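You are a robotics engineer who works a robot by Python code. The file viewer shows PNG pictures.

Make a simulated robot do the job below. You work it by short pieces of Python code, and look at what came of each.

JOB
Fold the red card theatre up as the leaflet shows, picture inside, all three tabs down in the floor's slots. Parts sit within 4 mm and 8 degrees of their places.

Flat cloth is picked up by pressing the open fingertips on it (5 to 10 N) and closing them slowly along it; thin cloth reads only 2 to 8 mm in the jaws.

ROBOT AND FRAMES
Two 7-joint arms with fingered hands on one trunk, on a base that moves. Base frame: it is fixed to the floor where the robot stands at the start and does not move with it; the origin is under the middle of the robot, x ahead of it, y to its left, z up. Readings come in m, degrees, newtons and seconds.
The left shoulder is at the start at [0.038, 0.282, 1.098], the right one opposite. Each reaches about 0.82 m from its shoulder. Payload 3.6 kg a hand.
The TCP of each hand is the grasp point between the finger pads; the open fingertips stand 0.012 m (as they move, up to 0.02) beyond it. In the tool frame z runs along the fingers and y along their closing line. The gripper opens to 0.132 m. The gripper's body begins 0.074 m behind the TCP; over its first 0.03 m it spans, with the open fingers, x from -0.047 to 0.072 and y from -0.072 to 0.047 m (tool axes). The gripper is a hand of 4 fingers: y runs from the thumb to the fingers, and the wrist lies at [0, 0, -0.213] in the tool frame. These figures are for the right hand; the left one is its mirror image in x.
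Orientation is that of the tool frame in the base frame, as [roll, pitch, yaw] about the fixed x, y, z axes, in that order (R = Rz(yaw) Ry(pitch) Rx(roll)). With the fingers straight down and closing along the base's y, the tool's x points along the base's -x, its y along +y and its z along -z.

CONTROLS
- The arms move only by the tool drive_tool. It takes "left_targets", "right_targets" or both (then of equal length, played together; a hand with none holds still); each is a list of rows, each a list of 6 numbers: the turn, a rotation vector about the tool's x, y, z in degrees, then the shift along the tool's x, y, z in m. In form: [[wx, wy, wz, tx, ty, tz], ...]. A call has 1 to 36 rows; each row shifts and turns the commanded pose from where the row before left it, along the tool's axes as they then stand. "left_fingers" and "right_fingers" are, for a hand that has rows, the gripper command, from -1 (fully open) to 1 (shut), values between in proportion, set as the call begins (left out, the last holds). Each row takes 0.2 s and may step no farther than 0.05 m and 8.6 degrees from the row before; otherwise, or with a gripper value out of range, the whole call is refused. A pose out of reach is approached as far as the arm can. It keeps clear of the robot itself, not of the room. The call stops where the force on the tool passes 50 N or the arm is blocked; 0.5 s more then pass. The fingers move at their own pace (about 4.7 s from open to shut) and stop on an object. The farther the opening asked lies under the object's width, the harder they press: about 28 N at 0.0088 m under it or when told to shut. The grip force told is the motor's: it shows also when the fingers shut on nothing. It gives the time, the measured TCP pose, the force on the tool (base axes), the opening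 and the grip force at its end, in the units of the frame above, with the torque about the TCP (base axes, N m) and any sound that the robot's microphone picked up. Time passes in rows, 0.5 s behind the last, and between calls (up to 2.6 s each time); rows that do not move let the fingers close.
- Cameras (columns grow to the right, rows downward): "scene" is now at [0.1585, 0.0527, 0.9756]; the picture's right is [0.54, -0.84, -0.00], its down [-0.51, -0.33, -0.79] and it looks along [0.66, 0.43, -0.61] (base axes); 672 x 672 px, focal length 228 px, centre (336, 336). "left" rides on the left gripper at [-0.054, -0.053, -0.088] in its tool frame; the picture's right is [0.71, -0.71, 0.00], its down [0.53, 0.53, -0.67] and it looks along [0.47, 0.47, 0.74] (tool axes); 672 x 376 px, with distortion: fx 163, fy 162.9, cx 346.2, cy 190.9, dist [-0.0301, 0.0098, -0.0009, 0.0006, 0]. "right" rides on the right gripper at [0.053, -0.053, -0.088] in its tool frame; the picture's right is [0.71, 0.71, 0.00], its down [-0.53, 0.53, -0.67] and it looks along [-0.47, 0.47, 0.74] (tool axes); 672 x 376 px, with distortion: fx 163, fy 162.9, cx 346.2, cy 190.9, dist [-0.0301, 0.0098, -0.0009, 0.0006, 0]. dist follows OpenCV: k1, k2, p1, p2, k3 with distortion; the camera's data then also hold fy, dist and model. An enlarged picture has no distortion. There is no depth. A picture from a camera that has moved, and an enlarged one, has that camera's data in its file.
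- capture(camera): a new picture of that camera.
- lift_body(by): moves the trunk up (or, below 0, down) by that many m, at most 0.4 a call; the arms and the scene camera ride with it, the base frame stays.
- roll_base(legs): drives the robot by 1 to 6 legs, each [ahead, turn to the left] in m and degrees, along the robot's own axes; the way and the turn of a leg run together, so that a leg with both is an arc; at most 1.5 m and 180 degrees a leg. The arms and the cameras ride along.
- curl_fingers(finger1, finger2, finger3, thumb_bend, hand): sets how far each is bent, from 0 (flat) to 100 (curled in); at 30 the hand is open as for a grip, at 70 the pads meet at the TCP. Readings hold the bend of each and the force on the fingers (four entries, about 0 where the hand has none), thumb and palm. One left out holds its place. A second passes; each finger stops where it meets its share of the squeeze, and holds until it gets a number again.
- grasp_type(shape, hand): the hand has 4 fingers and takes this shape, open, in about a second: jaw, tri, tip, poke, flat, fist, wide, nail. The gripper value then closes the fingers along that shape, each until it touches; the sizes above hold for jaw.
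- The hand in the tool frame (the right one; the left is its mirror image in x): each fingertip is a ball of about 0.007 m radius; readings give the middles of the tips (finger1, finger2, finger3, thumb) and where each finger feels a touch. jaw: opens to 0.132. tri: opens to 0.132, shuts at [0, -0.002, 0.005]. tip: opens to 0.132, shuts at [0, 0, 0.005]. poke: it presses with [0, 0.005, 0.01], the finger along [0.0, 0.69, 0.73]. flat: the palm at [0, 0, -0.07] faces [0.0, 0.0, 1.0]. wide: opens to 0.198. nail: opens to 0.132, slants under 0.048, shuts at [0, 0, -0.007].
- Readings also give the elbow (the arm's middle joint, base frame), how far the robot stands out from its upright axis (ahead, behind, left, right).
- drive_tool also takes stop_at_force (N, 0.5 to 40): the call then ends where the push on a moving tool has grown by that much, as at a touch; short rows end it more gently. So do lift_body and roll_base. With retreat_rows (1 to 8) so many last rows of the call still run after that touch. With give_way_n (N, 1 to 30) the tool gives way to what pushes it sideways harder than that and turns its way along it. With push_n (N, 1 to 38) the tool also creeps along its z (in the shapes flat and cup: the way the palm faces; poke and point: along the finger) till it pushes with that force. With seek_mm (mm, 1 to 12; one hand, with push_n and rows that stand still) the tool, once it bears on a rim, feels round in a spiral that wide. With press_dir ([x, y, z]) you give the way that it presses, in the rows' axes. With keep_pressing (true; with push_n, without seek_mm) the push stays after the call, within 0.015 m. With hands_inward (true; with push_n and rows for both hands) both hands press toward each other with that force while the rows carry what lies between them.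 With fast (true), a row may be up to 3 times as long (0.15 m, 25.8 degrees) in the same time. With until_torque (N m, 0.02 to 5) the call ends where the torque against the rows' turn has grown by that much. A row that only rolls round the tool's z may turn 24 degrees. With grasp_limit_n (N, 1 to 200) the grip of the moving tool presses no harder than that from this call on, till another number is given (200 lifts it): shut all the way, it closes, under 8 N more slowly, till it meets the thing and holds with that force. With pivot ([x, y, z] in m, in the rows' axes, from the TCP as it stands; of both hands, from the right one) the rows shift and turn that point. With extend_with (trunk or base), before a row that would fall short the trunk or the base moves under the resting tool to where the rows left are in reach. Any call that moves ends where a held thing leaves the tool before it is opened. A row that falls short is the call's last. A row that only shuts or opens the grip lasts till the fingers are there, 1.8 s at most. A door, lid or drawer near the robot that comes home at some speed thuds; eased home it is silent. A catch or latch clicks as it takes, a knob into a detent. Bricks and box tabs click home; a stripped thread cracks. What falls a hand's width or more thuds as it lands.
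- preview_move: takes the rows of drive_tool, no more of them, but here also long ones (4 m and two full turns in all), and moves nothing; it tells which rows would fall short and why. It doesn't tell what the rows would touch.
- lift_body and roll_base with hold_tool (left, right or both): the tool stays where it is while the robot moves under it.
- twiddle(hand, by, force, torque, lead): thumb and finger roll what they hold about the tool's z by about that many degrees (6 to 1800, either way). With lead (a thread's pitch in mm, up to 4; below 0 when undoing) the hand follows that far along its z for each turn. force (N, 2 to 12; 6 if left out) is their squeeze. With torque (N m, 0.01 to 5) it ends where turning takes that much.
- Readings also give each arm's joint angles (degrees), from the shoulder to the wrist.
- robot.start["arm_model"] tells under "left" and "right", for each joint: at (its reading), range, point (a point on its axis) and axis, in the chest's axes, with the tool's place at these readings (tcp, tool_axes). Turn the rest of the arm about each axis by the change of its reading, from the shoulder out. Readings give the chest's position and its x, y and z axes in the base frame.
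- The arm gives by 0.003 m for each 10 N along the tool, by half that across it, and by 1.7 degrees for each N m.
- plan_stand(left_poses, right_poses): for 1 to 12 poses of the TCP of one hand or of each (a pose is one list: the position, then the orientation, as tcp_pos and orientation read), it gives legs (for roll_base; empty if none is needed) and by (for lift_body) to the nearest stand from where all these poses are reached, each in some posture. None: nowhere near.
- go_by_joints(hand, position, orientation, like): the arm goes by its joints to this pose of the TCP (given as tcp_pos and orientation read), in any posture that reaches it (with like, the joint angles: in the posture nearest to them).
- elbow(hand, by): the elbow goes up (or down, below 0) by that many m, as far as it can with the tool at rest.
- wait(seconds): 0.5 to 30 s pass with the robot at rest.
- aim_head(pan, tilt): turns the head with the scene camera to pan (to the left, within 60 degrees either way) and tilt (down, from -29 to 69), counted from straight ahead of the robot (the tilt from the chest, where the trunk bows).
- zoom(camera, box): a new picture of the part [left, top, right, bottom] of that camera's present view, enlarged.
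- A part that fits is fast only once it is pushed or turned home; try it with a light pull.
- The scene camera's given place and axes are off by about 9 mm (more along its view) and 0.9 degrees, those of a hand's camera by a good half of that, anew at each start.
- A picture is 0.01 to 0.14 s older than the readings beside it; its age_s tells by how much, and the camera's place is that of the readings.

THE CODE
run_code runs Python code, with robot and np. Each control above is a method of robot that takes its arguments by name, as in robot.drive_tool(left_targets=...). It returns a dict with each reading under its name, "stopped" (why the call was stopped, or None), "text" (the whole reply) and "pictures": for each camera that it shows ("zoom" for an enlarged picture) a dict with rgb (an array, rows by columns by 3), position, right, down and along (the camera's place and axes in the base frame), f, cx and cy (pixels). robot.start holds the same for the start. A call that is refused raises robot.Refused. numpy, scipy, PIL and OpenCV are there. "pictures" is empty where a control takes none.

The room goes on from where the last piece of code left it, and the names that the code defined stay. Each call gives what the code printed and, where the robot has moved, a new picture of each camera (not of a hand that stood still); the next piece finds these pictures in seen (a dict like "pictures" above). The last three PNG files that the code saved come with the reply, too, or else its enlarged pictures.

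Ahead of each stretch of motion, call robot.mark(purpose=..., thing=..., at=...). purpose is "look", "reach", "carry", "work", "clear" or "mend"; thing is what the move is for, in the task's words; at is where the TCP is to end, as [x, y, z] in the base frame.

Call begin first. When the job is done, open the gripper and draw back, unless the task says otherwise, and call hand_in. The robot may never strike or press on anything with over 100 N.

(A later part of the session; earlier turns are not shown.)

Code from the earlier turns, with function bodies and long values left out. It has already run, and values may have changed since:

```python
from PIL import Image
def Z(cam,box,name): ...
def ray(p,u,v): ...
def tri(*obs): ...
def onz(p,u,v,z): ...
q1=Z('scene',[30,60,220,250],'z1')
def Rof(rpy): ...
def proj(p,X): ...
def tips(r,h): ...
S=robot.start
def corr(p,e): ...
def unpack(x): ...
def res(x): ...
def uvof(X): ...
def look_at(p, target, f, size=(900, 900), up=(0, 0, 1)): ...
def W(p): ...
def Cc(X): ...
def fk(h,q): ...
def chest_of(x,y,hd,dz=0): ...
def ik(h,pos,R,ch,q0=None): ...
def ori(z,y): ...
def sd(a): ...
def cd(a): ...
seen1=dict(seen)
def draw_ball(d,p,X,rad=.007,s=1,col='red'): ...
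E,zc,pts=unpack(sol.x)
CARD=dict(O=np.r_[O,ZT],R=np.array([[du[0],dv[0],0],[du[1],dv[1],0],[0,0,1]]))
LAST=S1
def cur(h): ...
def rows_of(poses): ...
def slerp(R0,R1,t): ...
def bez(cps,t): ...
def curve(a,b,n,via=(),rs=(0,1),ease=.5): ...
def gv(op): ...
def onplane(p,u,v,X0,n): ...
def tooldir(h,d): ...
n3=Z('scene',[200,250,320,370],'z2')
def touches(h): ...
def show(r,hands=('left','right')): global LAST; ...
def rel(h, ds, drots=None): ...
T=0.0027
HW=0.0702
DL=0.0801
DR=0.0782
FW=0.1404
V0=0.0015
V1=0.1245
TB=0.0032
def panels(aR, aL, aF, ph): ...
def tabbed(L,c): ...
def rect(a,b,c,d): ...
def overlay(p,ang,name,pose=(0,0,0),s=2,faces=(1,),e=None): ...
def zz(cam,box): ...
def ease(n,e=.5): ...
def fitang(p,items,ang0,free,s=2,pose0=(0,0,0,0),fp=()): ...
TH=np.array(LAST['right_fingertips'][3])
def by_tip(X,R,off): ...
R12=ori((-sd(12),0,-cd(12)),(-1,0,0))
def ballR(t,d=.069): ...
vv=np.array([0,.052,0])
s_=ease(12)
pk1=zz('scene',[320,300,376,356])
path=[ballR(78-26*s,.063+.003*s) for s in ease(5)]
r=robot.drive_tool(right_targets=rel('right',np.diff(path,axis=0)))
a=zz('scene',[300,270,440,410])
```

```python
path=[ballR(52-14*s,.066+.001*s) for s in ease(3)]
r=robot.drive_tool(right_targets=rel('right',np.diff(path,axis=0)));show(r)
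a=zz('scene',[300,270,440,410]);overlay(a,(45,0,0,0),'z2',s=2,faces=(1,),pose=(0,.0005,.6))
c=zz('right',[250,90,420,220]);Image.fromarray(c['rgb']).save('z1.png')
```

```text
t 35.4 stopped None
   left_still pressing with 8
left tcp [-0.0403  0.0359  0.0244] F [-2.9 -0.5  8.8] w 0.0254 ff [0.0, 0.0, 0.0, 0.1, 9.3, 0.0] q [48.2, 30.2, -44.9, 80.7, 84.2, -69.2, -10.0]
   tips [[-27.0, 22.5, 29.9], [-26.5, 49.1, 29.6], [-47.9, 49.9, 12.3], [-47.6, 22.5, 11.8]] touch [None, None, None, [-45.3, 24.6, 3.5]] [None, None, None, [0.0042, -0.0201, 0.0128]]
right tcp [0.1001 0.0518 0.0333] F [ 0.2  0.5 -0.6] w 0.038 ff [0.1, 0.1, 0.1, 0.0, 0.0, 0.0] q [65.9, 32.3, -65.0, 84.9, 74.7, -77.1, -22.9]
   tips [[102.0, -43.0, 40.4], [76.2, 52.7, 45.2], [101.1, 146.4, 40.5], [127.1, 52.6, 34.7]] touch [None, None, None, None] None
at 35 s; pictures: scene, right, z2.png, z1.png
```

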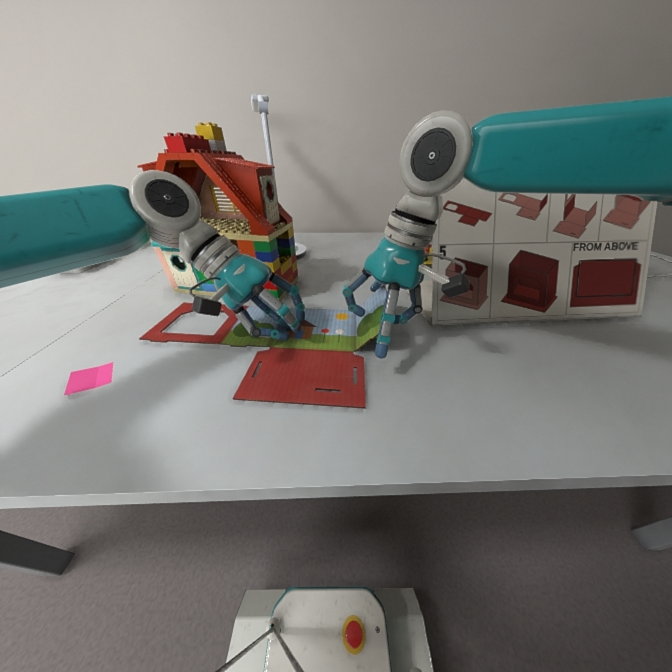

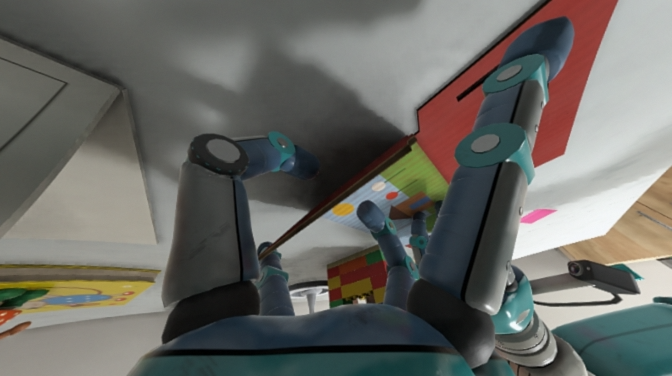

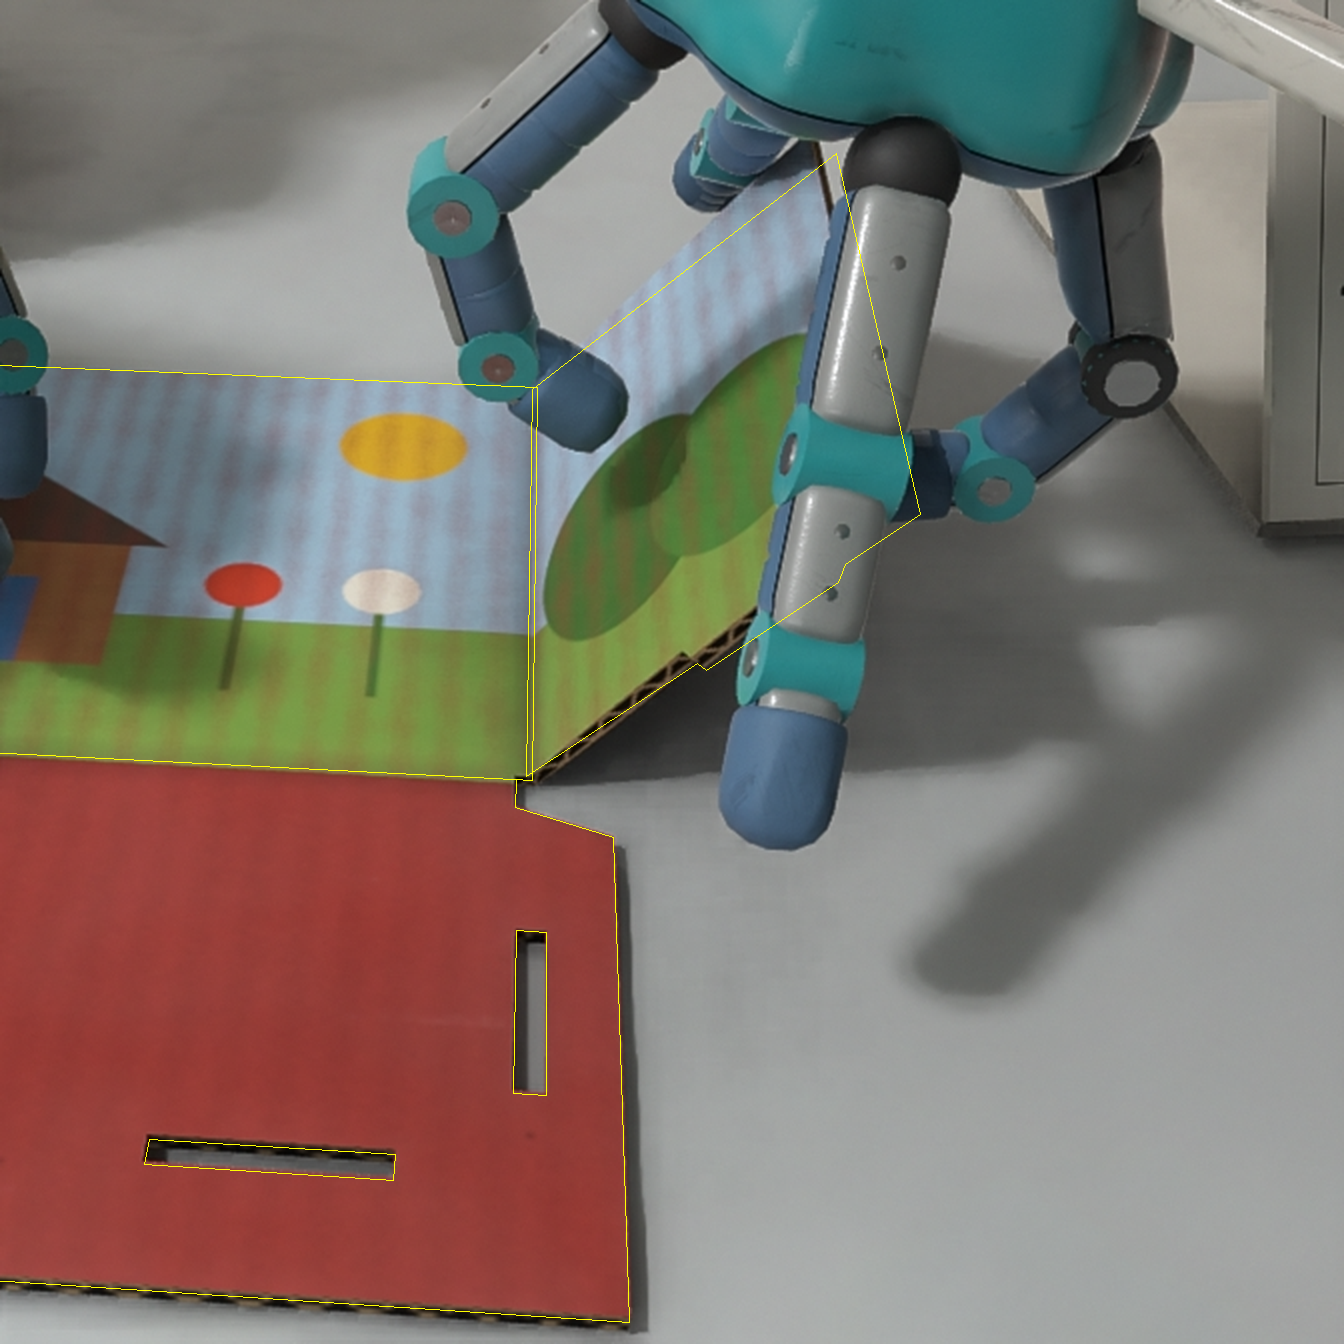

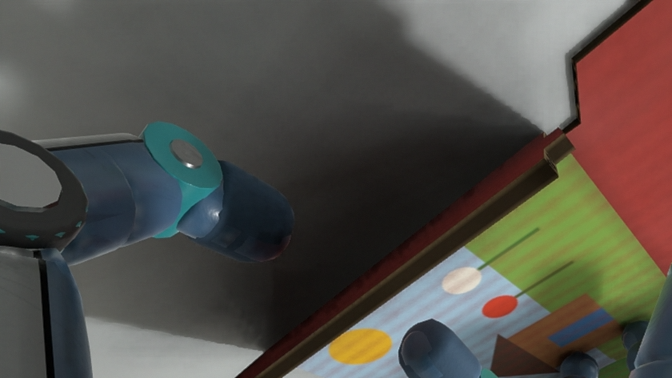

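```python
def jointpos(pic,uv,p,R,fi,h):
    # fi: finger index; returns (radius,z) of a joint whose side cap is seen at uv
    rad=[np.array([1.,0,0]),np.array([0,1.,0]),np.array([-1.,0,0]),np.array([0,-1.,0])][fi].copy()
    if h=='left': rad[0]*=-1
    n=R@np.cross(rad,[0,0,1.]);n=n*np.sign((pic['position']-p)@n)
    X=R.T@(onplane(pic,*uv,p+.008*n,n)-p);return np.array([X@rad,X[2]])
p0,R0=np.array(S['left_tcp_pos']),Rof(S['left_orientation'])
print('bend30',[jointpos(corr(q1,E[0]),uv,p0,R0,2,'left') for uv in[(112,209),(131,330)]],[jointpos(corr(q1,E[0]),uv,p0,R0,0,'left') for uv in[(531,248),(582,339)]])
p0,R0=np.array([0.4775,0.3937,0.7631]),Rof([149.3,26.9,68.1])
print('bend63',[jointpos(corr(n3,E[0]),uv,p0,R0,3,'left') for uv in[(314,464),(421,470)]],[jointpos(corr(n3,E[0]),uv,p0,R0,1,'left') for uv in[(531,228),(568,321)]])
p0,R0=cur('right')
print('nail',[jointpos(a,uv,p0,R0,3,'right') for uv in[(567,191),(497,245)]],[jointpos(a,uv,p0,R0,1,'right') for uv in[(226,109),(249,184)]])
rc=corr(seen['right'],E[2]);print('bend6',[jointpos(rc,uv,p0,R0,0,'right') for uv in[(485,143),(510,73)]])
w=zz('scene',[100,90,500,420]);Image.fromarray(w['rgb']).save('z1.png')
for h in('left','right'):
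    p0,R0=cur(h);sx=1 if h=='right' else -1
    print(h,[proj(w,p0+R0@np.array(q))[0].round() for q in[(0,0,-.213),(sx*.053,-.053,-.088),(sx*.072,-.072,-.1),(0,0,-.074),(0,0,-.12)]])
```

```text
bend30 [array([ 0.0603, -0.0403]), array([ 0.0708, -0.0136])] [array([ 0.0578, -0.0403]), array([ 0.0675, -0.0133])]
bend63 [array([ 0.0474, -0.0335]), array([ 0.0299, -0.0103])] [array([ 0.0435, -0.0329]), array([ 0.0315, -0.0067])]
nail [array([ 0.0566, -0.0375]), array([ 0.0433, -0.0121])] [array([ 0.0568, -0.038 ]), array([ 0.043 , -0.0134])]
bend6 [array([ 0.0654, -0.0437]), array([ 0.0834, -0.0245])]
left [array([117., 265.]), array([209., 430.]), array([176., 439.]), array([261., 398.]), array([219., 359.])]
right [array([565., 177.]), array([571., 402.]), array([613., 405.]), array([489., 374.]), array([509., 321.])]
at 35 s; pictures: z1.png
```

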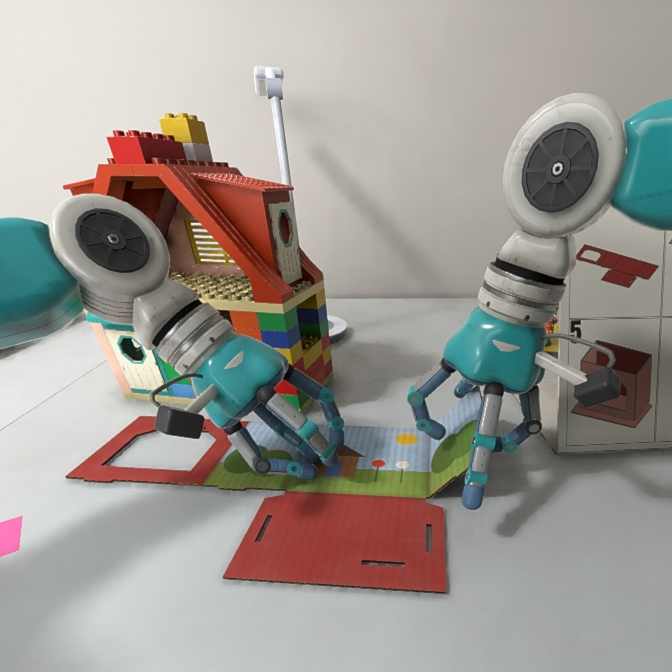

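```python
JR=[.007,.0195,.073,.0947,.105]
JT=np.array([[.041,-.031,.0205,-.007,.005],[.0455,-.0332,.0307,-.0085,.005],[.059,-.040,.069,-.0135,.005],[.0654,-.0437,.0834,-.0235,-.0073],[.069,-.049,.091,-.032,-.019]])
def finger_pts(r,nail=False):
    if nail:
        k=r-.0258;return np.array([[.034,-.075],[.057+.45*k,-.0378-.15*k],[.0432+k,-.0128],[r,-.0072]])
    j=[np.interp(r,JR,JT[:,i]) for i in range(5)]
    return np.array([[.034,-.075],j[0:2],j[2:4],[r,j[4]]])
def hand_spheres(h,rs,nail=False):
    sx=1 if h=='right' else -1;out=[];lab=[]
    for i,rad in enumerate([(sx,0),(0,1),(-sx,0),(0,-1)]):
        q=finger_pts(rs[i],nail and i in(1,3))
        for s,(rr,n) in enumerate(((.0085,8),(.0078,6),(.007,5))):
            for t in np.linspace(0,1,n):
                x=q[s]*(1-t)+q[s+1]*t;out.append([rad[0]*x[0],rad[1]*x[0],x[1],rr]);lab.append('f%d_%d_%.1f'%(i+1,s,t))
        for z in(-.088,-.1): out.append([rad[0]*.033,rad[1]*.033,z,.0145]);lab.append('palm')
    for a_ in(45,135,225,315): out.append([.024*cd(a_),.024*sd(a_),-.088,.015]);lab.append('palm')
    for z,rr in((-.105,.034),(-.125,.035),(-.145,.035),(-.165,.032),(-.213,.056)): out.append([0,0,z,rr]);lab.append('wrist')
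    for q in((.061,-.098,.017),(.05,-.125,.008),(.04,-.1,.008)): out.append([sx*q[0],-q[0],q[1],q[2]]);lab.append('cam')
    return np.array(out),lab
def place(hs,pose):
    return np.c_[Cc(pose[0]+hs[0][:,:3]@pose[1].T),hs[0][:,3]],hs[1]
RECT={'R':[(0,DR,V0-TB,V1)],'L':[(0,DL,V0-TB,V1)],'F':[(0,FW,V0-TB,.022),(0,FW,.098,V1),(0,.022,0,V1),(.1184,FW,0,V1)],'B':[(-HW,HW,0,V1)],'G':[(-.0832,.0832,-.1028,0)]}
def clear(ps,ang,skip=(),other=None):
    X,lab=ps;pn=panels(*ang);o={}
    def put(k,d):
        d=d.copy()
        for kk,pre in skip:
            if kk==k: d[[l.startswith(pre) for l in lab]]=1
        i=d.argmin();o[k]=(round(1000*d[i]),lab[i])
    for k,rc in RECT.items():
        o0=pn[k](0,0,0);e=pn[k](1,0,0)-o0;f=pn[k](0,1,0)-o0;Y=X[:,:3]-o0
        put(k,np.min([np.linalg.norm(Y-np.outer(np.clip(Y@e,q[0],q[1]),e)-np.outer(np.clip(Y@f,q[2],q[3]),f),axis=1) for q in rc],axis=0)-T/2-X[:,3])
    put('table',X[:,2]-X[:,3])
    for k,(c,e,lo,hi) in {'house':((-.0954,.1504),(.9946,-.1035),(-.26,-.004,0),(.004,.13,.3)),'awning':((-.0954,.1504),(.9946,-.1035),(-.26,-.02,.09),(-.16,.0,.125)),'leaflet':((.2102,.093),(.9864,.1642),(-.002,0,0),(.44,.01,.31))}.items():
        Y=X[:,:2]-c;L=np.c_[Y@e,Y@[-e[1],e[0]],X[:,2]];put(k,np.linalg.norm(L-np.clip(L,lo,hi),axis=1)-X[:,3])
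    if other is not None:
        D=np.linalg.norm(X[:,None,:3]-other[0][None,:,:3],axis=2)-X[:,None,3]-other[0][None,:,3]
        i,j=np.unravel_index(D.argmin(),D.shape);o['other']=(round(1000*D[i,j]),lab[i],other[1][j])
    return o
def near(o,lim=12): return {k:v for k,v in o.items() if v[0]<lim}
HL=place(hand_spheres('left',[.0195]*4),cur('left'));HRn=hand_spheres('right',[.0947,.0258,.0947,.0258],True)
def Rlean(l): return ori((-sd(l),0,-cd(l)),(-1,0,0))
for t in(135,146,165):
  for d_ in(.038,.046):
    for l in(12,25,35):
        for v in(.037,.053):
            print(t,d_,l,v,near(clear(place(HRn,by_tip(ballR(t,d_)+[.0015,v,0],Rlean(l),TH)),(t,0,0,0),[('R','f4_2')],HL),16))
```

```text
135 0.038 12 0.037 {'R': (-7, 'f3_2_0.5'), 'other': (10, 'f2_1_1.0', 'f2_1_1.0')}
135 0.038 12 0.053 {'R': (4, 'f3_1_0.8'), 'other': (0, 'f2_1_1.0', 'f2_1_1.0')}
135 0.038 25 0.037 {'R': (-3, 'f3_2_0.8')}
135 0.038 25 0.053 {'R': (4, 'f2_2_1.0'), 'other': (11, 'f2_1_1.0', 'f2_1_0.6')}
135 0.038 35 0.037 {'R': (0, 'f3_2_1.0')}
135 0.038 35 0.053 {'R': (2, 'f2_2_1.0')}
135 0.046 12 0.037 {'R': (-7, 'f3_2_0.5'), 'other': (10, 'f2_1_1.0', 'f2_1_0.8')}
135 0.046 12 0.053 {'R': (4, 'f3_1_0.8'), 'other': (-2, 'f2_1_1.0', 'f2_1_0.6')}
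135 0.046 25 0.037 {'R': (-3, 'f3_2_0.8')}
135 0.046 25 0.053 {'R': (9, 'f3_1_1.0'), 'other': (9, 'f2_1_1.0', 'f2_1_0.2')}
135 0.046 35 0.037 {'R': (0, 'f3_2_1.0')}
135 0.046 35 0.053 {'R': (7, 'f4_1_1.0')}
146 0.038 12 0.037 {'R': (-4, 'f3_2_0.8'), 'other': (6, 'f2_1_1.0', 'f2_2_0.5')}
146 0.038 12 0.053 {'R': (5, 'f2_2_1.0'), 'other': (-7, 'f2_1_1.0', 'f2_1_1.0')}
146 0.038 25 0.037 {'R': (0, 'f3_2_1.0'), 'other': (14, 'f2_1_1.0', 'f2_1_0.8')}
146 0.038 25 0.053 {'R': (2, 'f2_2_1.0'), 'other': (4, 'f2_1_1.0', 'f2_1_0.6')}
146 0.038 35 0.037 {'R': (3, 'f3_2_1.0'), 'B': (13, 'f4_1_1.0')}
146 0.038 35 0.053 {'R': (4, 'f4_1_1.0'), 'B': (13, 'f4_1_1.0'), 'other': (14, 'f2_1_1.0', 'f2_1_0.4')}
146 0.046 12 0.037 {'R': (-4, 'f3_2_0.8'), 'other': (7, 'f2_1_1.0', 'f2_1_1.0')}
146 0.046 12 0.053 {'R': (9, 'f3_1_1.0'), 'other': (-8, 'f2_1_1.0', 'f2_1_0.8')}
146 0.046 25 0.037 {'R': (0, 'f3_2_1.0'), 'other': (14, 'f2_1_1.0', 'f2_1_0.6')}
146 0.046 25 0.053 {'R': (7, 'f4_1_1.0'), 'other': (1, 'f2_1_1.0', 'f2_1_0.4')}
146 0.046 35 0.037 {'R': (3, 'f3_2_1.0')}
146 0.046 35 0.053 {'R': (4, 'f4_1_1.0'), 'other': (10, 'f2_1_1.0', 'f2_0_1.0')}
165 0.038 12 0.037 {'R': (1, 'f3_2_1.0'), 'B': (9, 'f4_2_1.0'), 'G': (15, 'f1_2_1.0'), 'table': (12, 'f4_2_1.0'), 'other': (0, 'f2_2_0.5', 'f2_2_1.0')}
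165 0.038 12 0.053 {'R': (4, 'f2_2_1.0'), 'B': (9, 'f4_2_1.0'), 'G': (15, 'f1_2_1.0'), 'table': (12, 'f4_2_1.0'), 'other': (-13, 'f2_2_0.2', 'f2_2_0.5')}
165 0.038 25 0.037 {'R': (1, 'f4_1_1.0'), 'B': (6, 'f4_1_1.0'), 'table': (9, 'f4_1_1.0'), 'other': (7, 'f2_1_1.0', 'f2_1_1.0')}
165 0.038 25 0.053 {'R': (1, 'f4_1_1.0'), 'B': (6, 'f4_1_1.0'), 'table': (9, 'f4_1_1.0'), 'other': (-6, 'f2_1_1.0', 'f2_1_0.8')}
165 0.038 35 0.037 {'R': (-2, 'f4_1_1.0'), 'B': (3, 'f4_1_1.0'), 'table': (6, 'f4_1_1.0'), 'other': (14, 'f2_1_1.0', 'f2_1_0.8')}
165 0.038 35 0.053 {'R': (-2, 'f4_1_1.0'), 'B': (3, 'f4_1_1.0'), 'table': (6, 'f4_1_1.0'), 'other': (3, 'f2_1_1.0', 'f2_1_0.6')}
165 0.046 12 0.037 {'R': (1, 'f3_2_1.0'), 'B': (11, 'f4_2_1.0'), 'table': (14, 'f4_2_1.0'), 'other': (0, 'f2_2_1.0', 'f2_2_1.0')}
165 0.046 12 0.053 {'R': (5, 'f4_1_1.0'), 'B': (11, 'f4_2_1.0'), 'table': (14, 'f4_2_1.0'), 'other': (-13, 'f2_2_0.8', 'f2_2_0.8')}
165 0.046 25 0.037 {'R': (1, 'f4_1_1.0'), 'B': (8, 'f4_1_1.0'), 'table': (11, 'f4_1_1.0'), 'other': (5, 'f2_2_1.0', 'f2_2_0.8')}
165 0.046 25 0.053 {'R': (1, 'f4_1_1.0'), 'B': (8, 'f4_1_1.0'), 'table': (11, 'f4_1_1.0'), 'other': (-8, 'f2_2_0.5', 'f2_1_1.0')}
165 0.046 35 0.037 {'R': (-2, 'f4_1_1.0'), 'B': (5, 'f4_1_1.0'), 'table': (8, 'f4_1_1.0'), 'other': (11, 'f2_2_0.8', 'f2_1_1.0')}
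165 0.046 35 0.053 {'R': (-2, 'f4_1_1.0'), 'B': (5, 'f4_1_1.0'), 'table': (8, 'f4_1_1.0'), 'other': (-1, 'f2_1_1.0', 'f2_1_0.4')}
at 35 s; pictures: none, as the robot has not moved
```

```python
def poseR(t):
    d_=np.interp(t,[38,51,100,146,170],[.067,.066,.057,.044,.042]);l=np.interp(t,[38,75,140,170],[12,12,33,33]);v=np.interp(t,[38,50],[.0526,.0485])
    return by_tip(ballR(t,d_)+[0,v,0],Rlean(l),TH)
ts=38+(146-38)*ease(17);pr=[poseR(t) for t in ts]
for t,p_ in list(zip(ts,pr))[::2]+[(146,pr[-1])]: print(round(t),near(clear(place(HRn,(p_[0]+CARD['R']@[.0015,0,0],p_[1])),(max(t,51),0,0,0),[('R','f4_2')],HL),16))
print(np.abs(rows_of(pr)).max(0))
ok=all(min(v[0] for v in clear(place(HRn,(p_[0]+CARD['R']@[.0015,0,0],p_[1])),(max(t,51),0,0,0),[('R','f4_2')],HL).values())>=1 for t,p_ in zip(ts,pr))
print(ok)
if ok:
    robot.mark(purpose='work',thing='overfold the right side wall',at=pr[-1][0].tolist())
    r=robot.drive_tool(right_targets=rows_of(pr));show(r)
    a=zz('scene',[260,260,410,410]);overlay(a,(146,0,0,0),'z2',s=2,faces=(1,),pose=(0,.0005,.6))
```

```text
38 {'R': (2, 'f3_1_0.6')}
46 {'R': (10, 'f3_1_1.0')}
58 {'R': (13, 'f3_1_1.0')}
72 {'R': (11, 'f3_1_0.8')}
88 {'R': (5, 'f3_1_0.8')}
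104 {'R': (1, 'f3_1_0.8')}
119 {'R': (1, 'f3_1_1.0')}
132 {'R': (7, 'f3_2_0.5')}
142 {'R': (6, 'f4_1_1.0'), 'other': (14, 'f2_1_1.0', 'f2_1_0.2')}
146 {'R': (5, 'f4_1_1.0'), 'other': (12, 'f2_1_1.0', 'f2_1_0.4')}
[2.5638 0.     0.     0.0016 0.0084 0.0047]
False
at 35 s; pictures: none, as the robot has not moved
```

```python
def poseR(t):
    d_=np.interp(t,[38,51,105,146,170],[.067,.066,.058,.043,.042]);l=np.interp(t,[38,70,135,170],[12,12,36,36]);v=np.interp(t,[38,50],[.0526,.0545])
    return by_tip(ballR(t,d_)+[0,v,0],Rlean(l),TH)
pr=[poseR(t) for t in ts]
cl=[near(clear(place(HRn,(p_[0]+CARD['R']@[.0015,0,0],p_[1])),(max(t,51),0,0,0),[('R','f4_2')],HL),14) for t,p_ in zip(ts,pr)]
print(cl)
if all(v[0]>=2 for c_ in cl[1:] for v in c_.values()):
    robot.mark(purpose='work',thing='overfold the right side wall',at=pr[-1][0].tolist())
    r=robot.drive_tool(right_targets=rows_of(pr));show(r)
    a=zz('scene',[260,260,410,410]);overlay(a,(146,0,0,0),'z2',s=2,faces=(1,),pose=(0,.0005,.6))
```

```text
[{'R': (2, 'f3_1_0.6')}, {'R': (6, 'f3_1_0.8')}, {'R': (11, 'f3_1_0.8')}, {'R': (13, 'f4_1_1.0')}, {}, {}, {'R': (12, 'f3_1_0.6')}, {'R': (10, 'f3_1_0.6')}, {'R': (8, 'f3_1_0.8')}, {'R': (6, 'f3_1_0.8')}, {'R': (6, 'f3_1_0.8')}, {'R': (6, 'f3_1_0.8')}, {'R': (7, 'f3_1_1.0')}, {'R': (10, 'f3_1_1.0')}, {'R': (8, 'f4_1_1.0')}, {'R': (6, 'f4_1_1.0')}, {'R': (5, 'f4_1_1.0'), 'other': (13, 'f2_1_1.0', 'f2_0_1.0')}, {'R': (4, 'f4_1_1.0'), 'other': (12, 'f2_1_1.0', 'f2_0_1.0')}]
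t 39.3 stopped None
   left_still pressing with 8
left tcp [-0.0395  0.0357  0.0221] F [-1.4  0.2  9.5] w 0.0254 ff [0.0, 0.0, 2.4, 0.0, 6.6, 0.0] q [48.0, 29.8, -45.0, 80.2, 84.0, -68.8, -10.5]
   tips [[-26.2, 22.3, 27.7], [-25.7, 48.9, 27.3], [-46.0, 46.8, 11.1], [-45.9, 24.6, 12.7]] touch [None, None, [-48.4, 47.6, 4.8], [-43.7, 26.8, 5.0]] [None, None, [0.0211, -0.0042, 0.0075], [0.0038, -0.0163, 0.0104]]
right tcp [0.0111 0.0538 0.0426] F [-0.3 -0.1  1.8] w 0.0374 ff [0.0, 0.1, 0.1, 0.0, 1.6, 0.0] q [58.8, 26.1, -56.7, 80.5, 77.7, -60.8, -31.3]
   tips [[15.9, -41.0, 48.2], [-5.9, 54.6, 63.1], [14.8, 148.4, 48.9], [35.6, 53.6, 33.8]] touch [None, None, None, [32.3, 54.6, 27.6]] [None, None, None, [-0.0007, -0.0259, -0.0002]]
at 39 s; pictures: scene, right, left, z2.png
```

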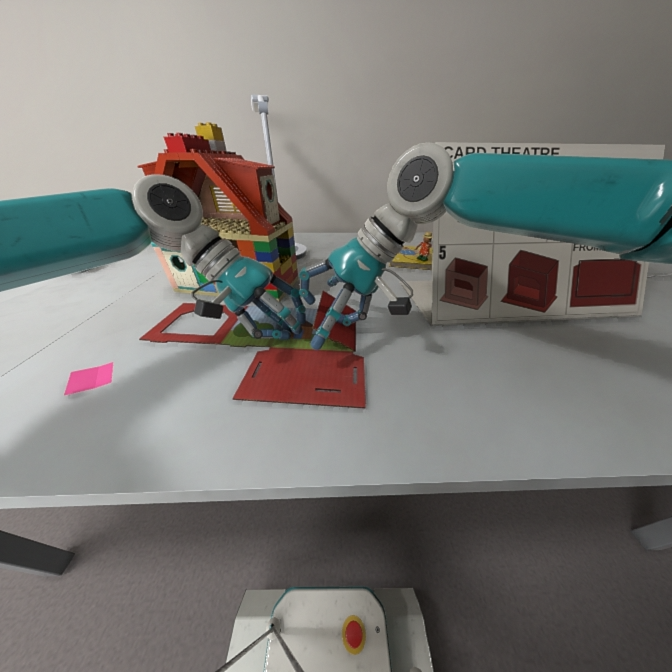

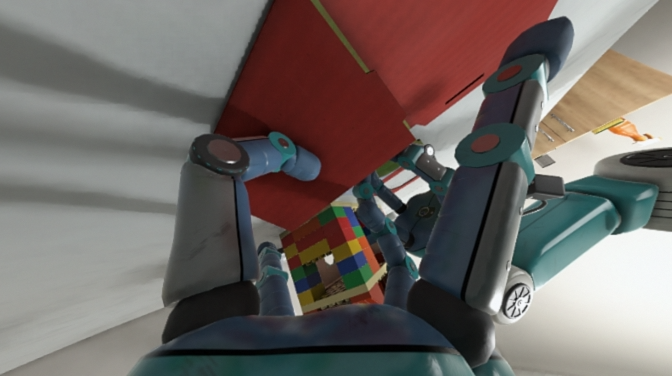

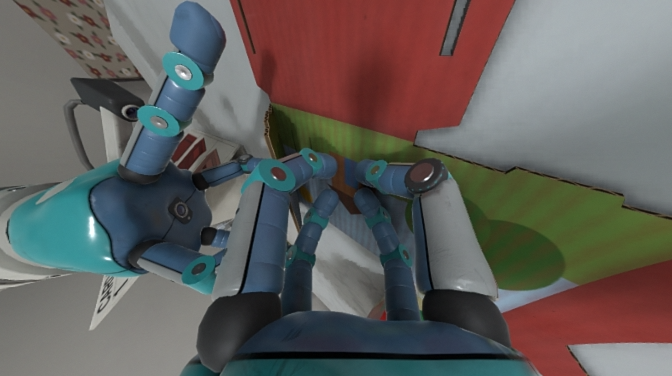

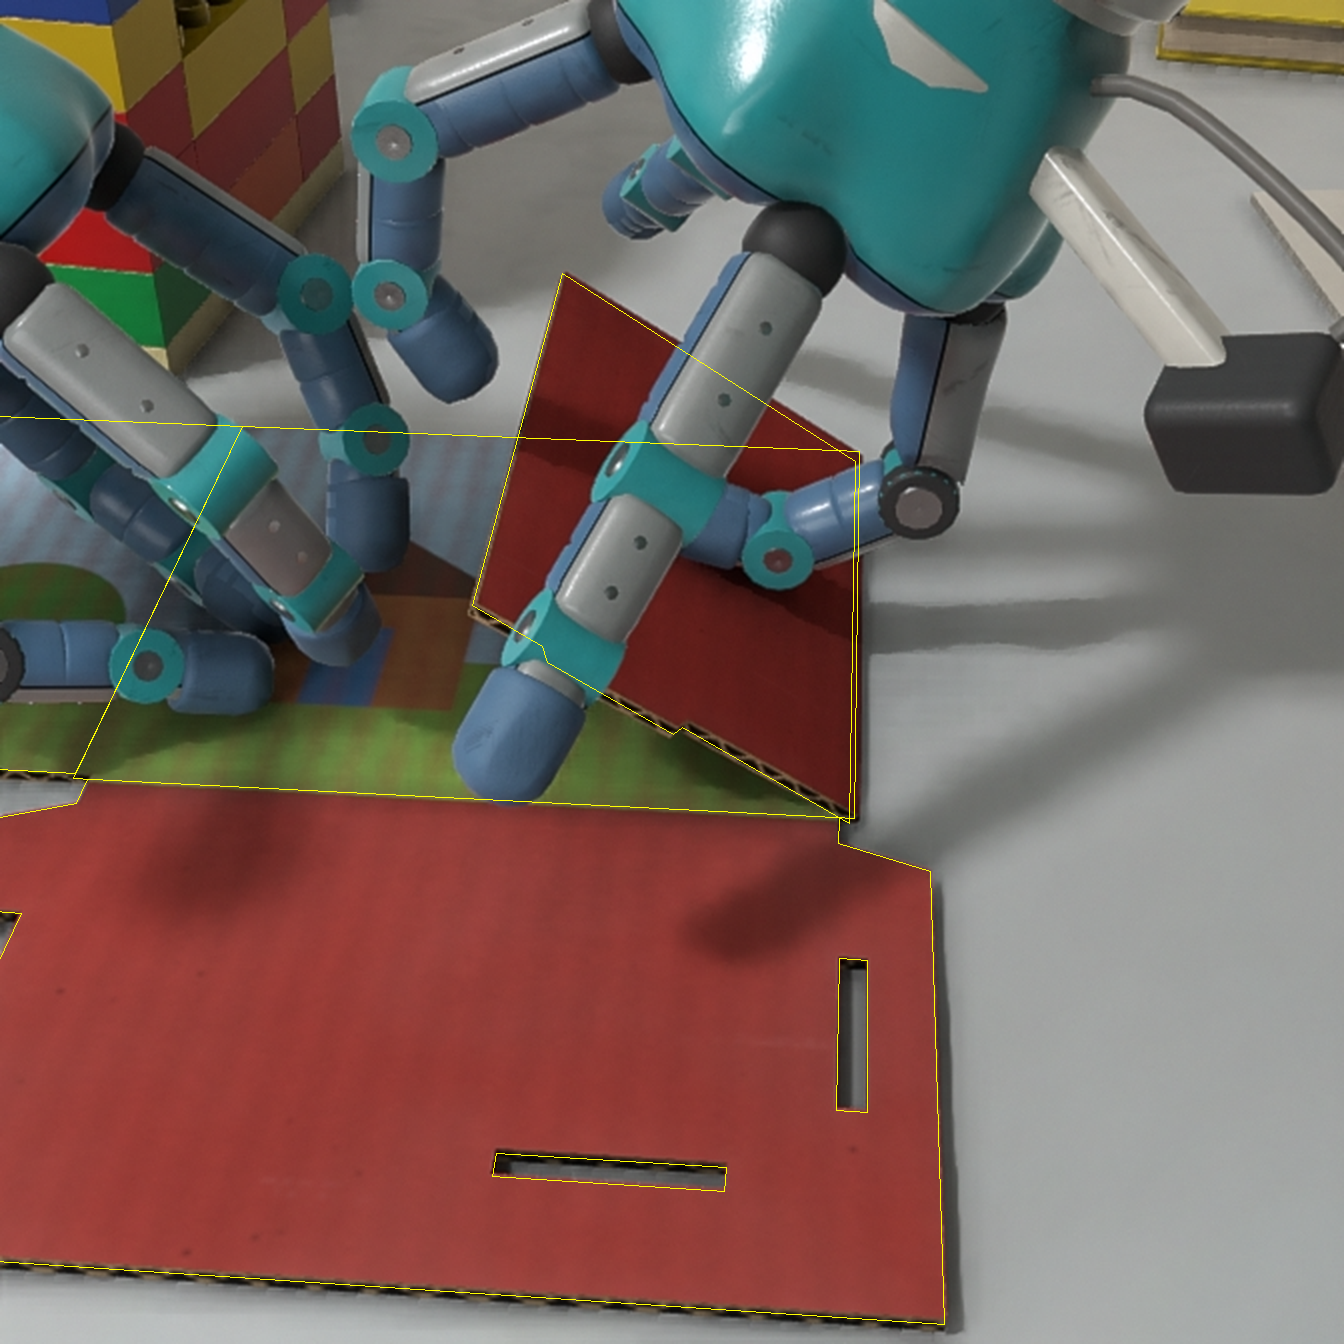

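```python
ts=146+(62-146)*ease(12);pr=[poseR(t) for t in ts]
robot.mark(purpose='clear',thing='right side wall',at=pr[-1][0].tolist())
r=robot.drive_tool(right_targets=rows_of(pr));show(r)
a=zz('scene',[300,270,440,410]);overlay(a,(72,0,0,0),'z2',s=2,faces=(1,),pose=(0,.0005,.6))
c=zz('right',[250,90,420,220]);overlay(c,(72,0,0,0),'z1',s=1,faces=(-1,),pose=(0,.0005,.6))
```

```text
t 42.2 stopped None
   left_still pressing with 8
left tcp [-0.0396  0.0355  0.0244] F [-0.6  0.4  8.5] w 0.0263 ff [0.0, 0.1, 0.9, 0.0, 7.4, 0.0] q [48.3, 29.9, -44.6, 80.2, 84.6, -69.4, -10.9]
   tips [[-26.5, 22.0, 30.1], [-25.7, 48.6, 29.7], [-46.5, 50.4, 9.7], [-47.6, 20.8, 10.6]] touch [None, None, [-46.0, 49.1, 1.7], [-45.5, 23.0, 3.2]] [None, None, [0.0235, -0.0043, 0.013], [0.004, -0.0217, 0.0124]]
right tcp [0.0799 0.0546 0.053 ] F [0.8 0.1 0.4] w 0.0384 ff [0.0, 0.0, 0.1, 0.1, 0.0, 0.1] q [68.0, 29.4, -63.4, 82.9, 75.0, -79.6, -22.3]
   tips [[81.9, -40.2, 60.4], [56.0, 55.5, 64.9], [80.8, 149.2, 59.9], [106.4, 54.8, 54.8]] touch [None, None, None, None] None
at 42 s; pictures: scene, right, left, z2.png, z1.png
```

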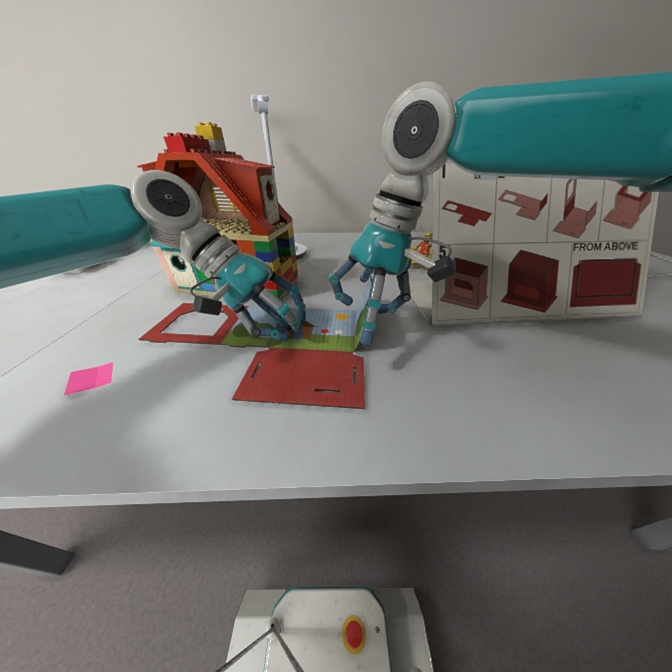

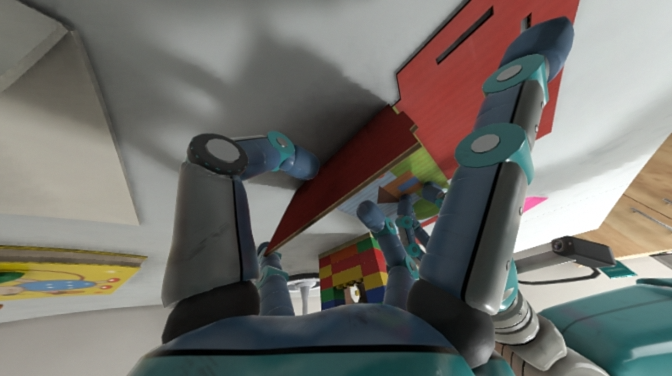

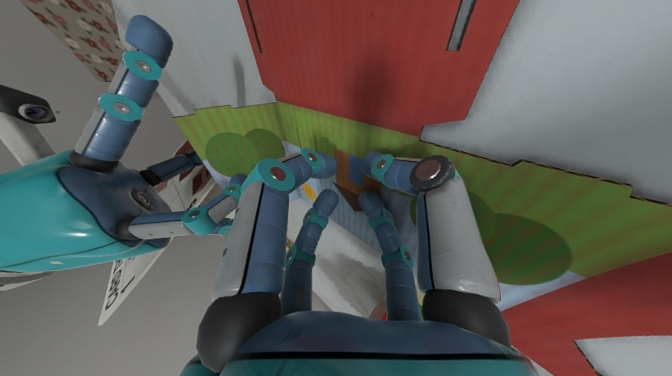

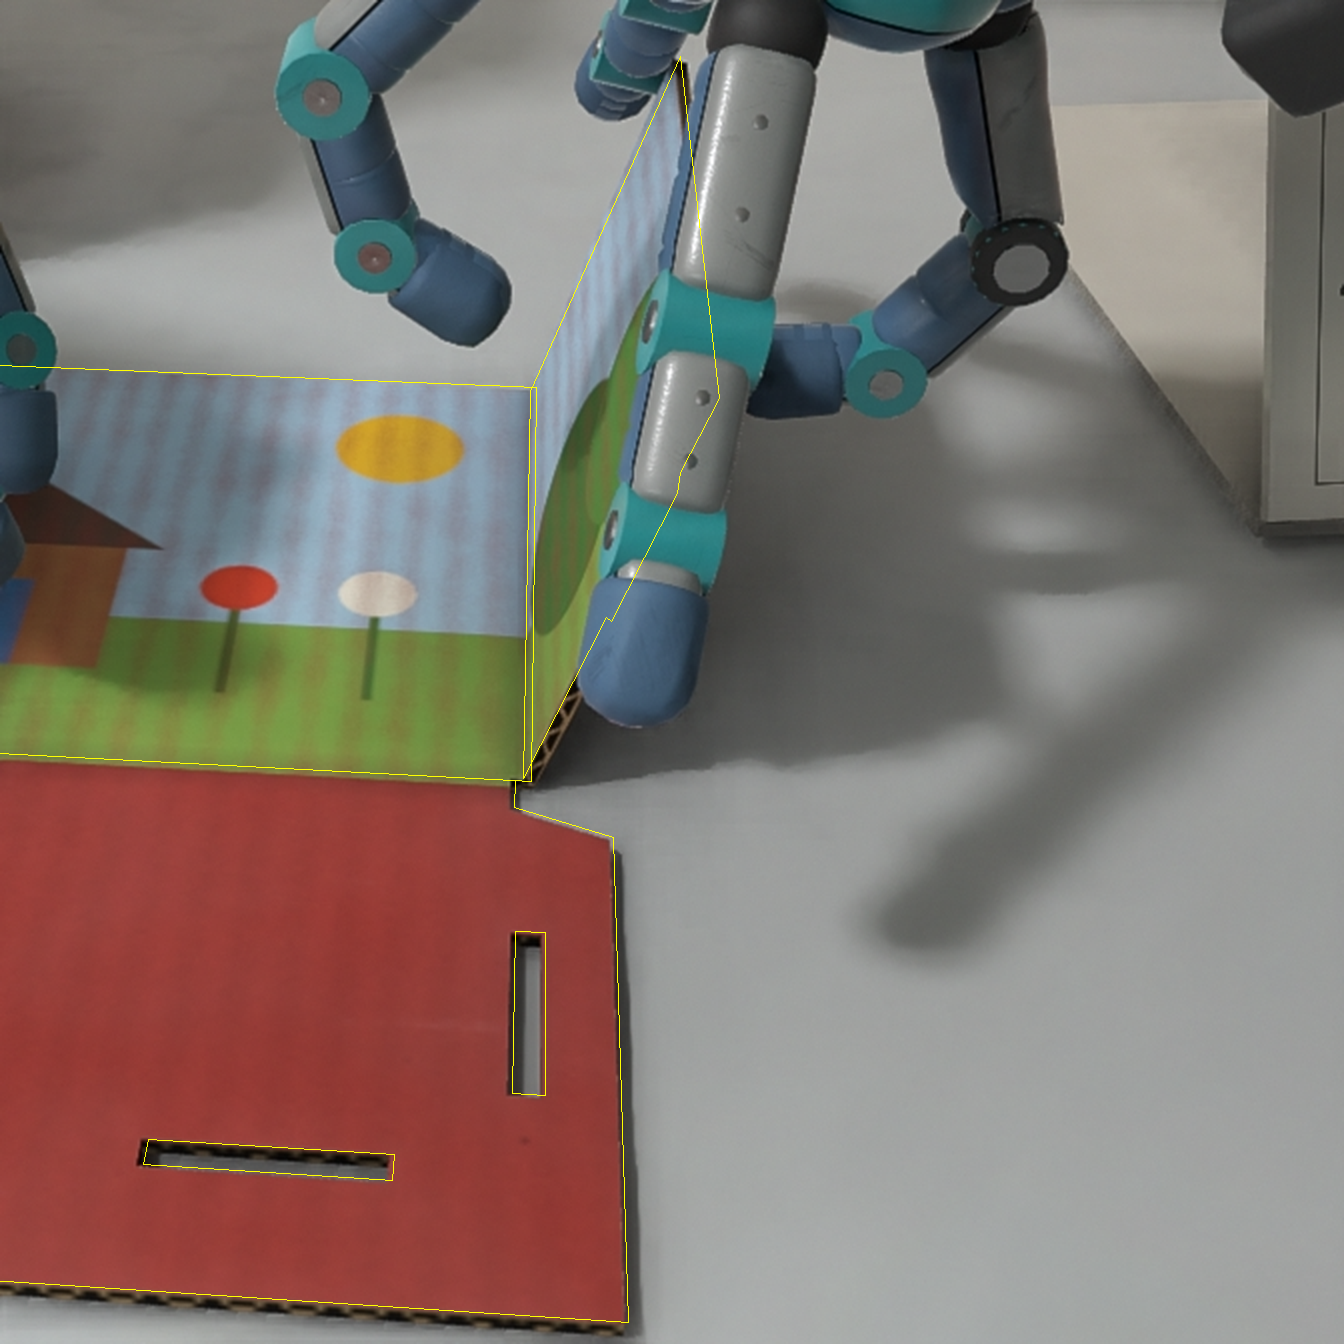

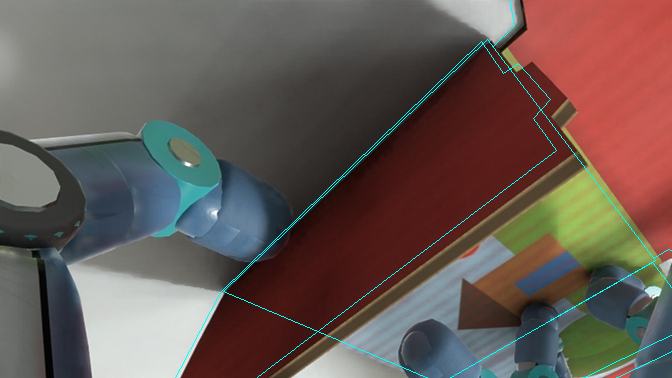

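```python
PD,PV=.123,.111
def frame_F(ang):
    pn=panels(*ang)['F'];o=pn(0,0,0);e=pn(1,0,0)-o;f=pn(0,1,0)-o;n=(pn(0,0,1)-o)/(T/2);return pn,e,f,n
def pinch_pose(aL,aF,ph,beta,mis=0,pd=None,pv=None,yoff=0):
    pn,_,_,_=frame_F((71,aL,aF,ph));_,e,f,n=frame_F((71,aL,aF-mis,ph))
    R=ori(-(cd(beta)*e+sd(beta)*f),n)
    return (W(pn(pd or PD,pv or PV,0))-R@[0,yoff,.005],R)
def statics(aL,aF,ph,ML,MF,MP):
    f=lambda x:panels(71,*x)['F'](PD,PV,0)
    x=np.array([aL,aF,ph],float);J=np.array([(f(x+np.eye(3)[i]*.01)-f(x))/np.radians(.01) for i in range(3)])
    F=np.linalg.solve(J,[ML,MF,MP]);p=f(x);return F.round(2),(p-F*p[2]/F[2])[:2].round(3)
way=[(90,10,0,12,0),(76,38,0,12,6),(64,58,0,12,10),(66,59,20,28,10),(72,62,40,46,10),(80,72,56,62,6),(88,88,68,74,0),(90,90,80,80,0),(90,90,90,80,0)]
HLt=hand_spheres('left',[.0947,.00835,.0947,.00835])
for w_ in way:
    ps=pinch_pose(*w_);print(w_,Cc(ps[0]),(-ps[1][:,2]@CARD['R']).round(2),statics(*w_[:3],.08*(w_[0]-43)/47,np.interp(w_[1],[10,30,90],[.07,.11,.08]),np.interp(w_[2],[30,90],[.12,.085])),near(clear(place(HLt,ps),(71,*w_[:3]),[('F','f2_2'),('F','f4_2')]),14))
bx,by,bh=LAST['robot x, y, heading']
RL3=ori((sd(43),0,-cd(43)),(1,0,0))
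for ah,tn,dz in((0,0,0),(.04,-12,0),(.04,-12,.08),(.02,-18,.08)):
    ch=chest_of(bx+ah*cd(bh+tn/2),by+ah*sd(bh+tn/2),bh+tn,dz);print('stand',ah,tn,dz,Cc(ch[0]))
    q=LAST['left_joint angles']
    for ps in [(W((-.285,.04,.025)),RL3)]+[pinch_pose(*w_) for w_ in way[::2]]:
        q,e_,pp=ik('left',*ps,ch,q);print('  ',np.round(q),round(e_,1),Cc(pp[3]).round(2))
```

```text
(90, 10, 0, 12, 0) [-0.048   0.112   0.2074] [0.17 0.21 0.96] (array([ 0.12, -2.01, -2.57]), array([-0.039, -0.048])) {'F': (6, 'f1_2_1.0')}
(76, 38, 0, 12, 6) [-0.038   0.112   0.1961] [0.3  0.21 0.93] (array([-0.07, -1.96, -2.28]), array([-0.046, -0.054])) {'F': (6, 'f1_2_1.0')}
(64, 58, 0, 12, 10) [-0.0383  0.112   0.1822] [0.37 0.21 0.91] (array([-0.07, -1.67, -1.58]), array([-0.048, -0.077])) {'F': (7, 'f1_2_1.0')}
(66, 59, 20, 28, 10) [-0.0304  0.0457  0.2073] [0.37 0.17 0.91] (array([-0.1 , -1.03, -1.97]), array([-0.043, -0.062])) {'F': (10, 'f2_1_1.0')}
(72, 62, 40, 46, 10) [-0.0076 -0.0199  0.2034] [0.39 0.18 0.9 ] (array([-0.17, -0.37, -1.98]), array([-0.027, -0.058])) {'F': (11, 'f2_1_1.0')}
(80, 72, 56, 62, 6) [ 0.0264 -0.0498  0.1742] [0.39 0.28 0.88] (array([-0.17, -0.09, -1.76]), array([ 0.008, -0.06 ])) {'F': (12, 'f2_1_1.0')}
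(88, 88, 68, 74, 0) [ 0.0511 -0.0389  0.142 ] [0.27 0.34 0.9 ] (array([-0.03, -0.11, -2.04]), array([ 0.048, -0.048])) {'F': (12, 'f4_1_1.0')}
(90, 90, 80, 80, 0) [ 0.0537 -0.0588  0.1294] [0.17 0.17 0.97] (array([-0.  ,  0.29, -2.12]), array([ 0.053, -0.043])) {'F': (7, 'f3_2_1.0')}
(90, 90, 90, 80, 0) [ 0.0537 -0.0801  0.1173] [0.17 0.   0.98] (array([-0.  ,  0.65, -1.96]), array([ 0.053, -0.043])) {'F': (7, 'f3_2_1.0')}
stand 0 0 0 [ 0.0645 -0.4377  0.3569]
   [ 45.  49. -38.  61. 107. -81. -90.] 0.0 [-0.43 -0.25  0.23]
   [ 103.    1.  -85.   11.  101. -105.  -65.] 8.0 [-0.11 -0.13  0.4 ]
   [ 102.   -4.  -89.   11.   95. -105.  -61.] 20.6 [-0.09 -0.14  0.38]
   [ 117.   14. -105.   69.  123.  -94.   -4.] 0.0 [-0.16 -0.13  0.48]
   [ 107.    3. -101.   54.  126.  -96.   52.] 0.0 [-0.12 -0.13  0.41]
   [107.  15. -96.  91. 103. -76.  88.] 0.0 [-0.17 -0.12  0.44]
stand 0.04 -12 0 [ 0.0676 -0.3978  0.3569]
   [ 12.  64. -14.  87. 107. -76. -83.] 0.0 [-0.47 -0.24  0.22]
   [104.  40. -96.  72. 116. -93. -33.] 0.0 [-0.23 -0.02  0.46]
   [ 108.   28. -108.   64.  119.  -95.  -33.] 0.0 [-0.17 -0.02  0.46]
   [ 116.   33. -104.   97.  123.  -88.   15.] 0.0 [-0.18 -0.04  0.51]
   [104.  25. -98.  86. 124. -86.  73.] 0.0 [-0.15 -0.02  0.44]
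   [106.  27. -97. 112. 100. -73. 108.] 0.0 [-0.16 -0.02  0.45]
stand 0.04 -12 0.08 [ 0.0676 -0.3978  0.4369]
   [ 13.  56. -19.  76. 103. -74. -93.] 0.0 [-0.45 -0.24  0.26]
   [ 94.  37. -92.  72. 107. -90. -31.] 0.0 [-0.23 -0.01  0.48]
   [  98.   25. -105.   62.  111.  -91.  -31.] 0.0 [-0.17 -0.01  0.48]
   [ 106.   29. -104.   96.  114.  -85.   18.] 0.0 [-0.18 -0.02  0.53]
   [  95.   20. -100.   82.  115.  -83.   73.] 0.0 [-0.15 -0.02  0.46]
   [ 93.  22. -99. 107.  87. -74. 110.] 0.0 [-0.16 -0.01  0.45]
stand 0.02 -18 0.08 [ 0.0696 -0.4181  0.4369]
   [  5.  57. -11.  76. 104. -74. -94.] 0.0 [-0.44 -0.24  0.27]
   [ 91.  45. -91.  76. 106. -90. -30.] 0.0 [-0.24 -0.01  0.48]
   [  96.   34. -105.   67.  110.  -90.  -29.] 0.0 [-0.17 -0.01  0.49]
   [ 103.   37. -104.   99.  113.  -85.   20.] 0.0 [-0.18 -0.01  0.53]
   [  92.   28. -100.   86.  114.  -82.   74.] 0.0 [-0.15 -0.01  0.46]
   [ 91.  30. -99. 110.  86. -74. 111.] 0.0 [-0.16 -0.01  0.45]
at 42 s; pictures: none, as the robot has not moved
```

```python
sc0=corr(S['pictures']['scene'],E[0]);rc0=corr(S['pictures']['right'],E[2]);lc0=corr(S['pictures']['left'],E[1])
def plane(p,a,b):
    o,d1=ray(p,*a);_,d2=ray(p,*b);n=np.cross(d1,d2);return n/np.linalg.norm(n),o
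for s_,r_ in ((((312,596),(0,625)),((387,43),(555,0))),(((312,596),(343,670)),((387,43),(397,0)))):
    n1,o1=plane(sc0,*s_);n2,o2=plane(rc0,*r_)
    for z in(.2,.5,.7,.74): print(z,np.linalg.solve([n1,n2,[0,0,1]],[n1@o1,n2@o2,z]))
print(tri((sc0,312,596),(rc0,387,43)))
Image.fromarray(seen1['left']['rgb']).resize((1344,752),Image.LANCZOS).save('z1.png')
```

```text
0.2 [0.187  0.1047 0.2   ]
0.5 [0.1446 0.1285 0.5   ]
0.7 [0.1163 0.1444 0.7   ]
0.74 [0.1107 0.1476 0.74  ]
0.2 [0.1865 0.1288 0.2   ]
0.5 [0.1552 0.0357 0.5   ]
0.7 [ 0.1343 -0.0263  0.7   ]
0.74 [ 0.1301 -0.0387  0.74  ]
(array([0.1795, 0.1082, 0.2641]), [np.float64(0.00044089733673498407), np.float64(0.00044089733673495024)])
at 42 s; pictures: z1.png
```

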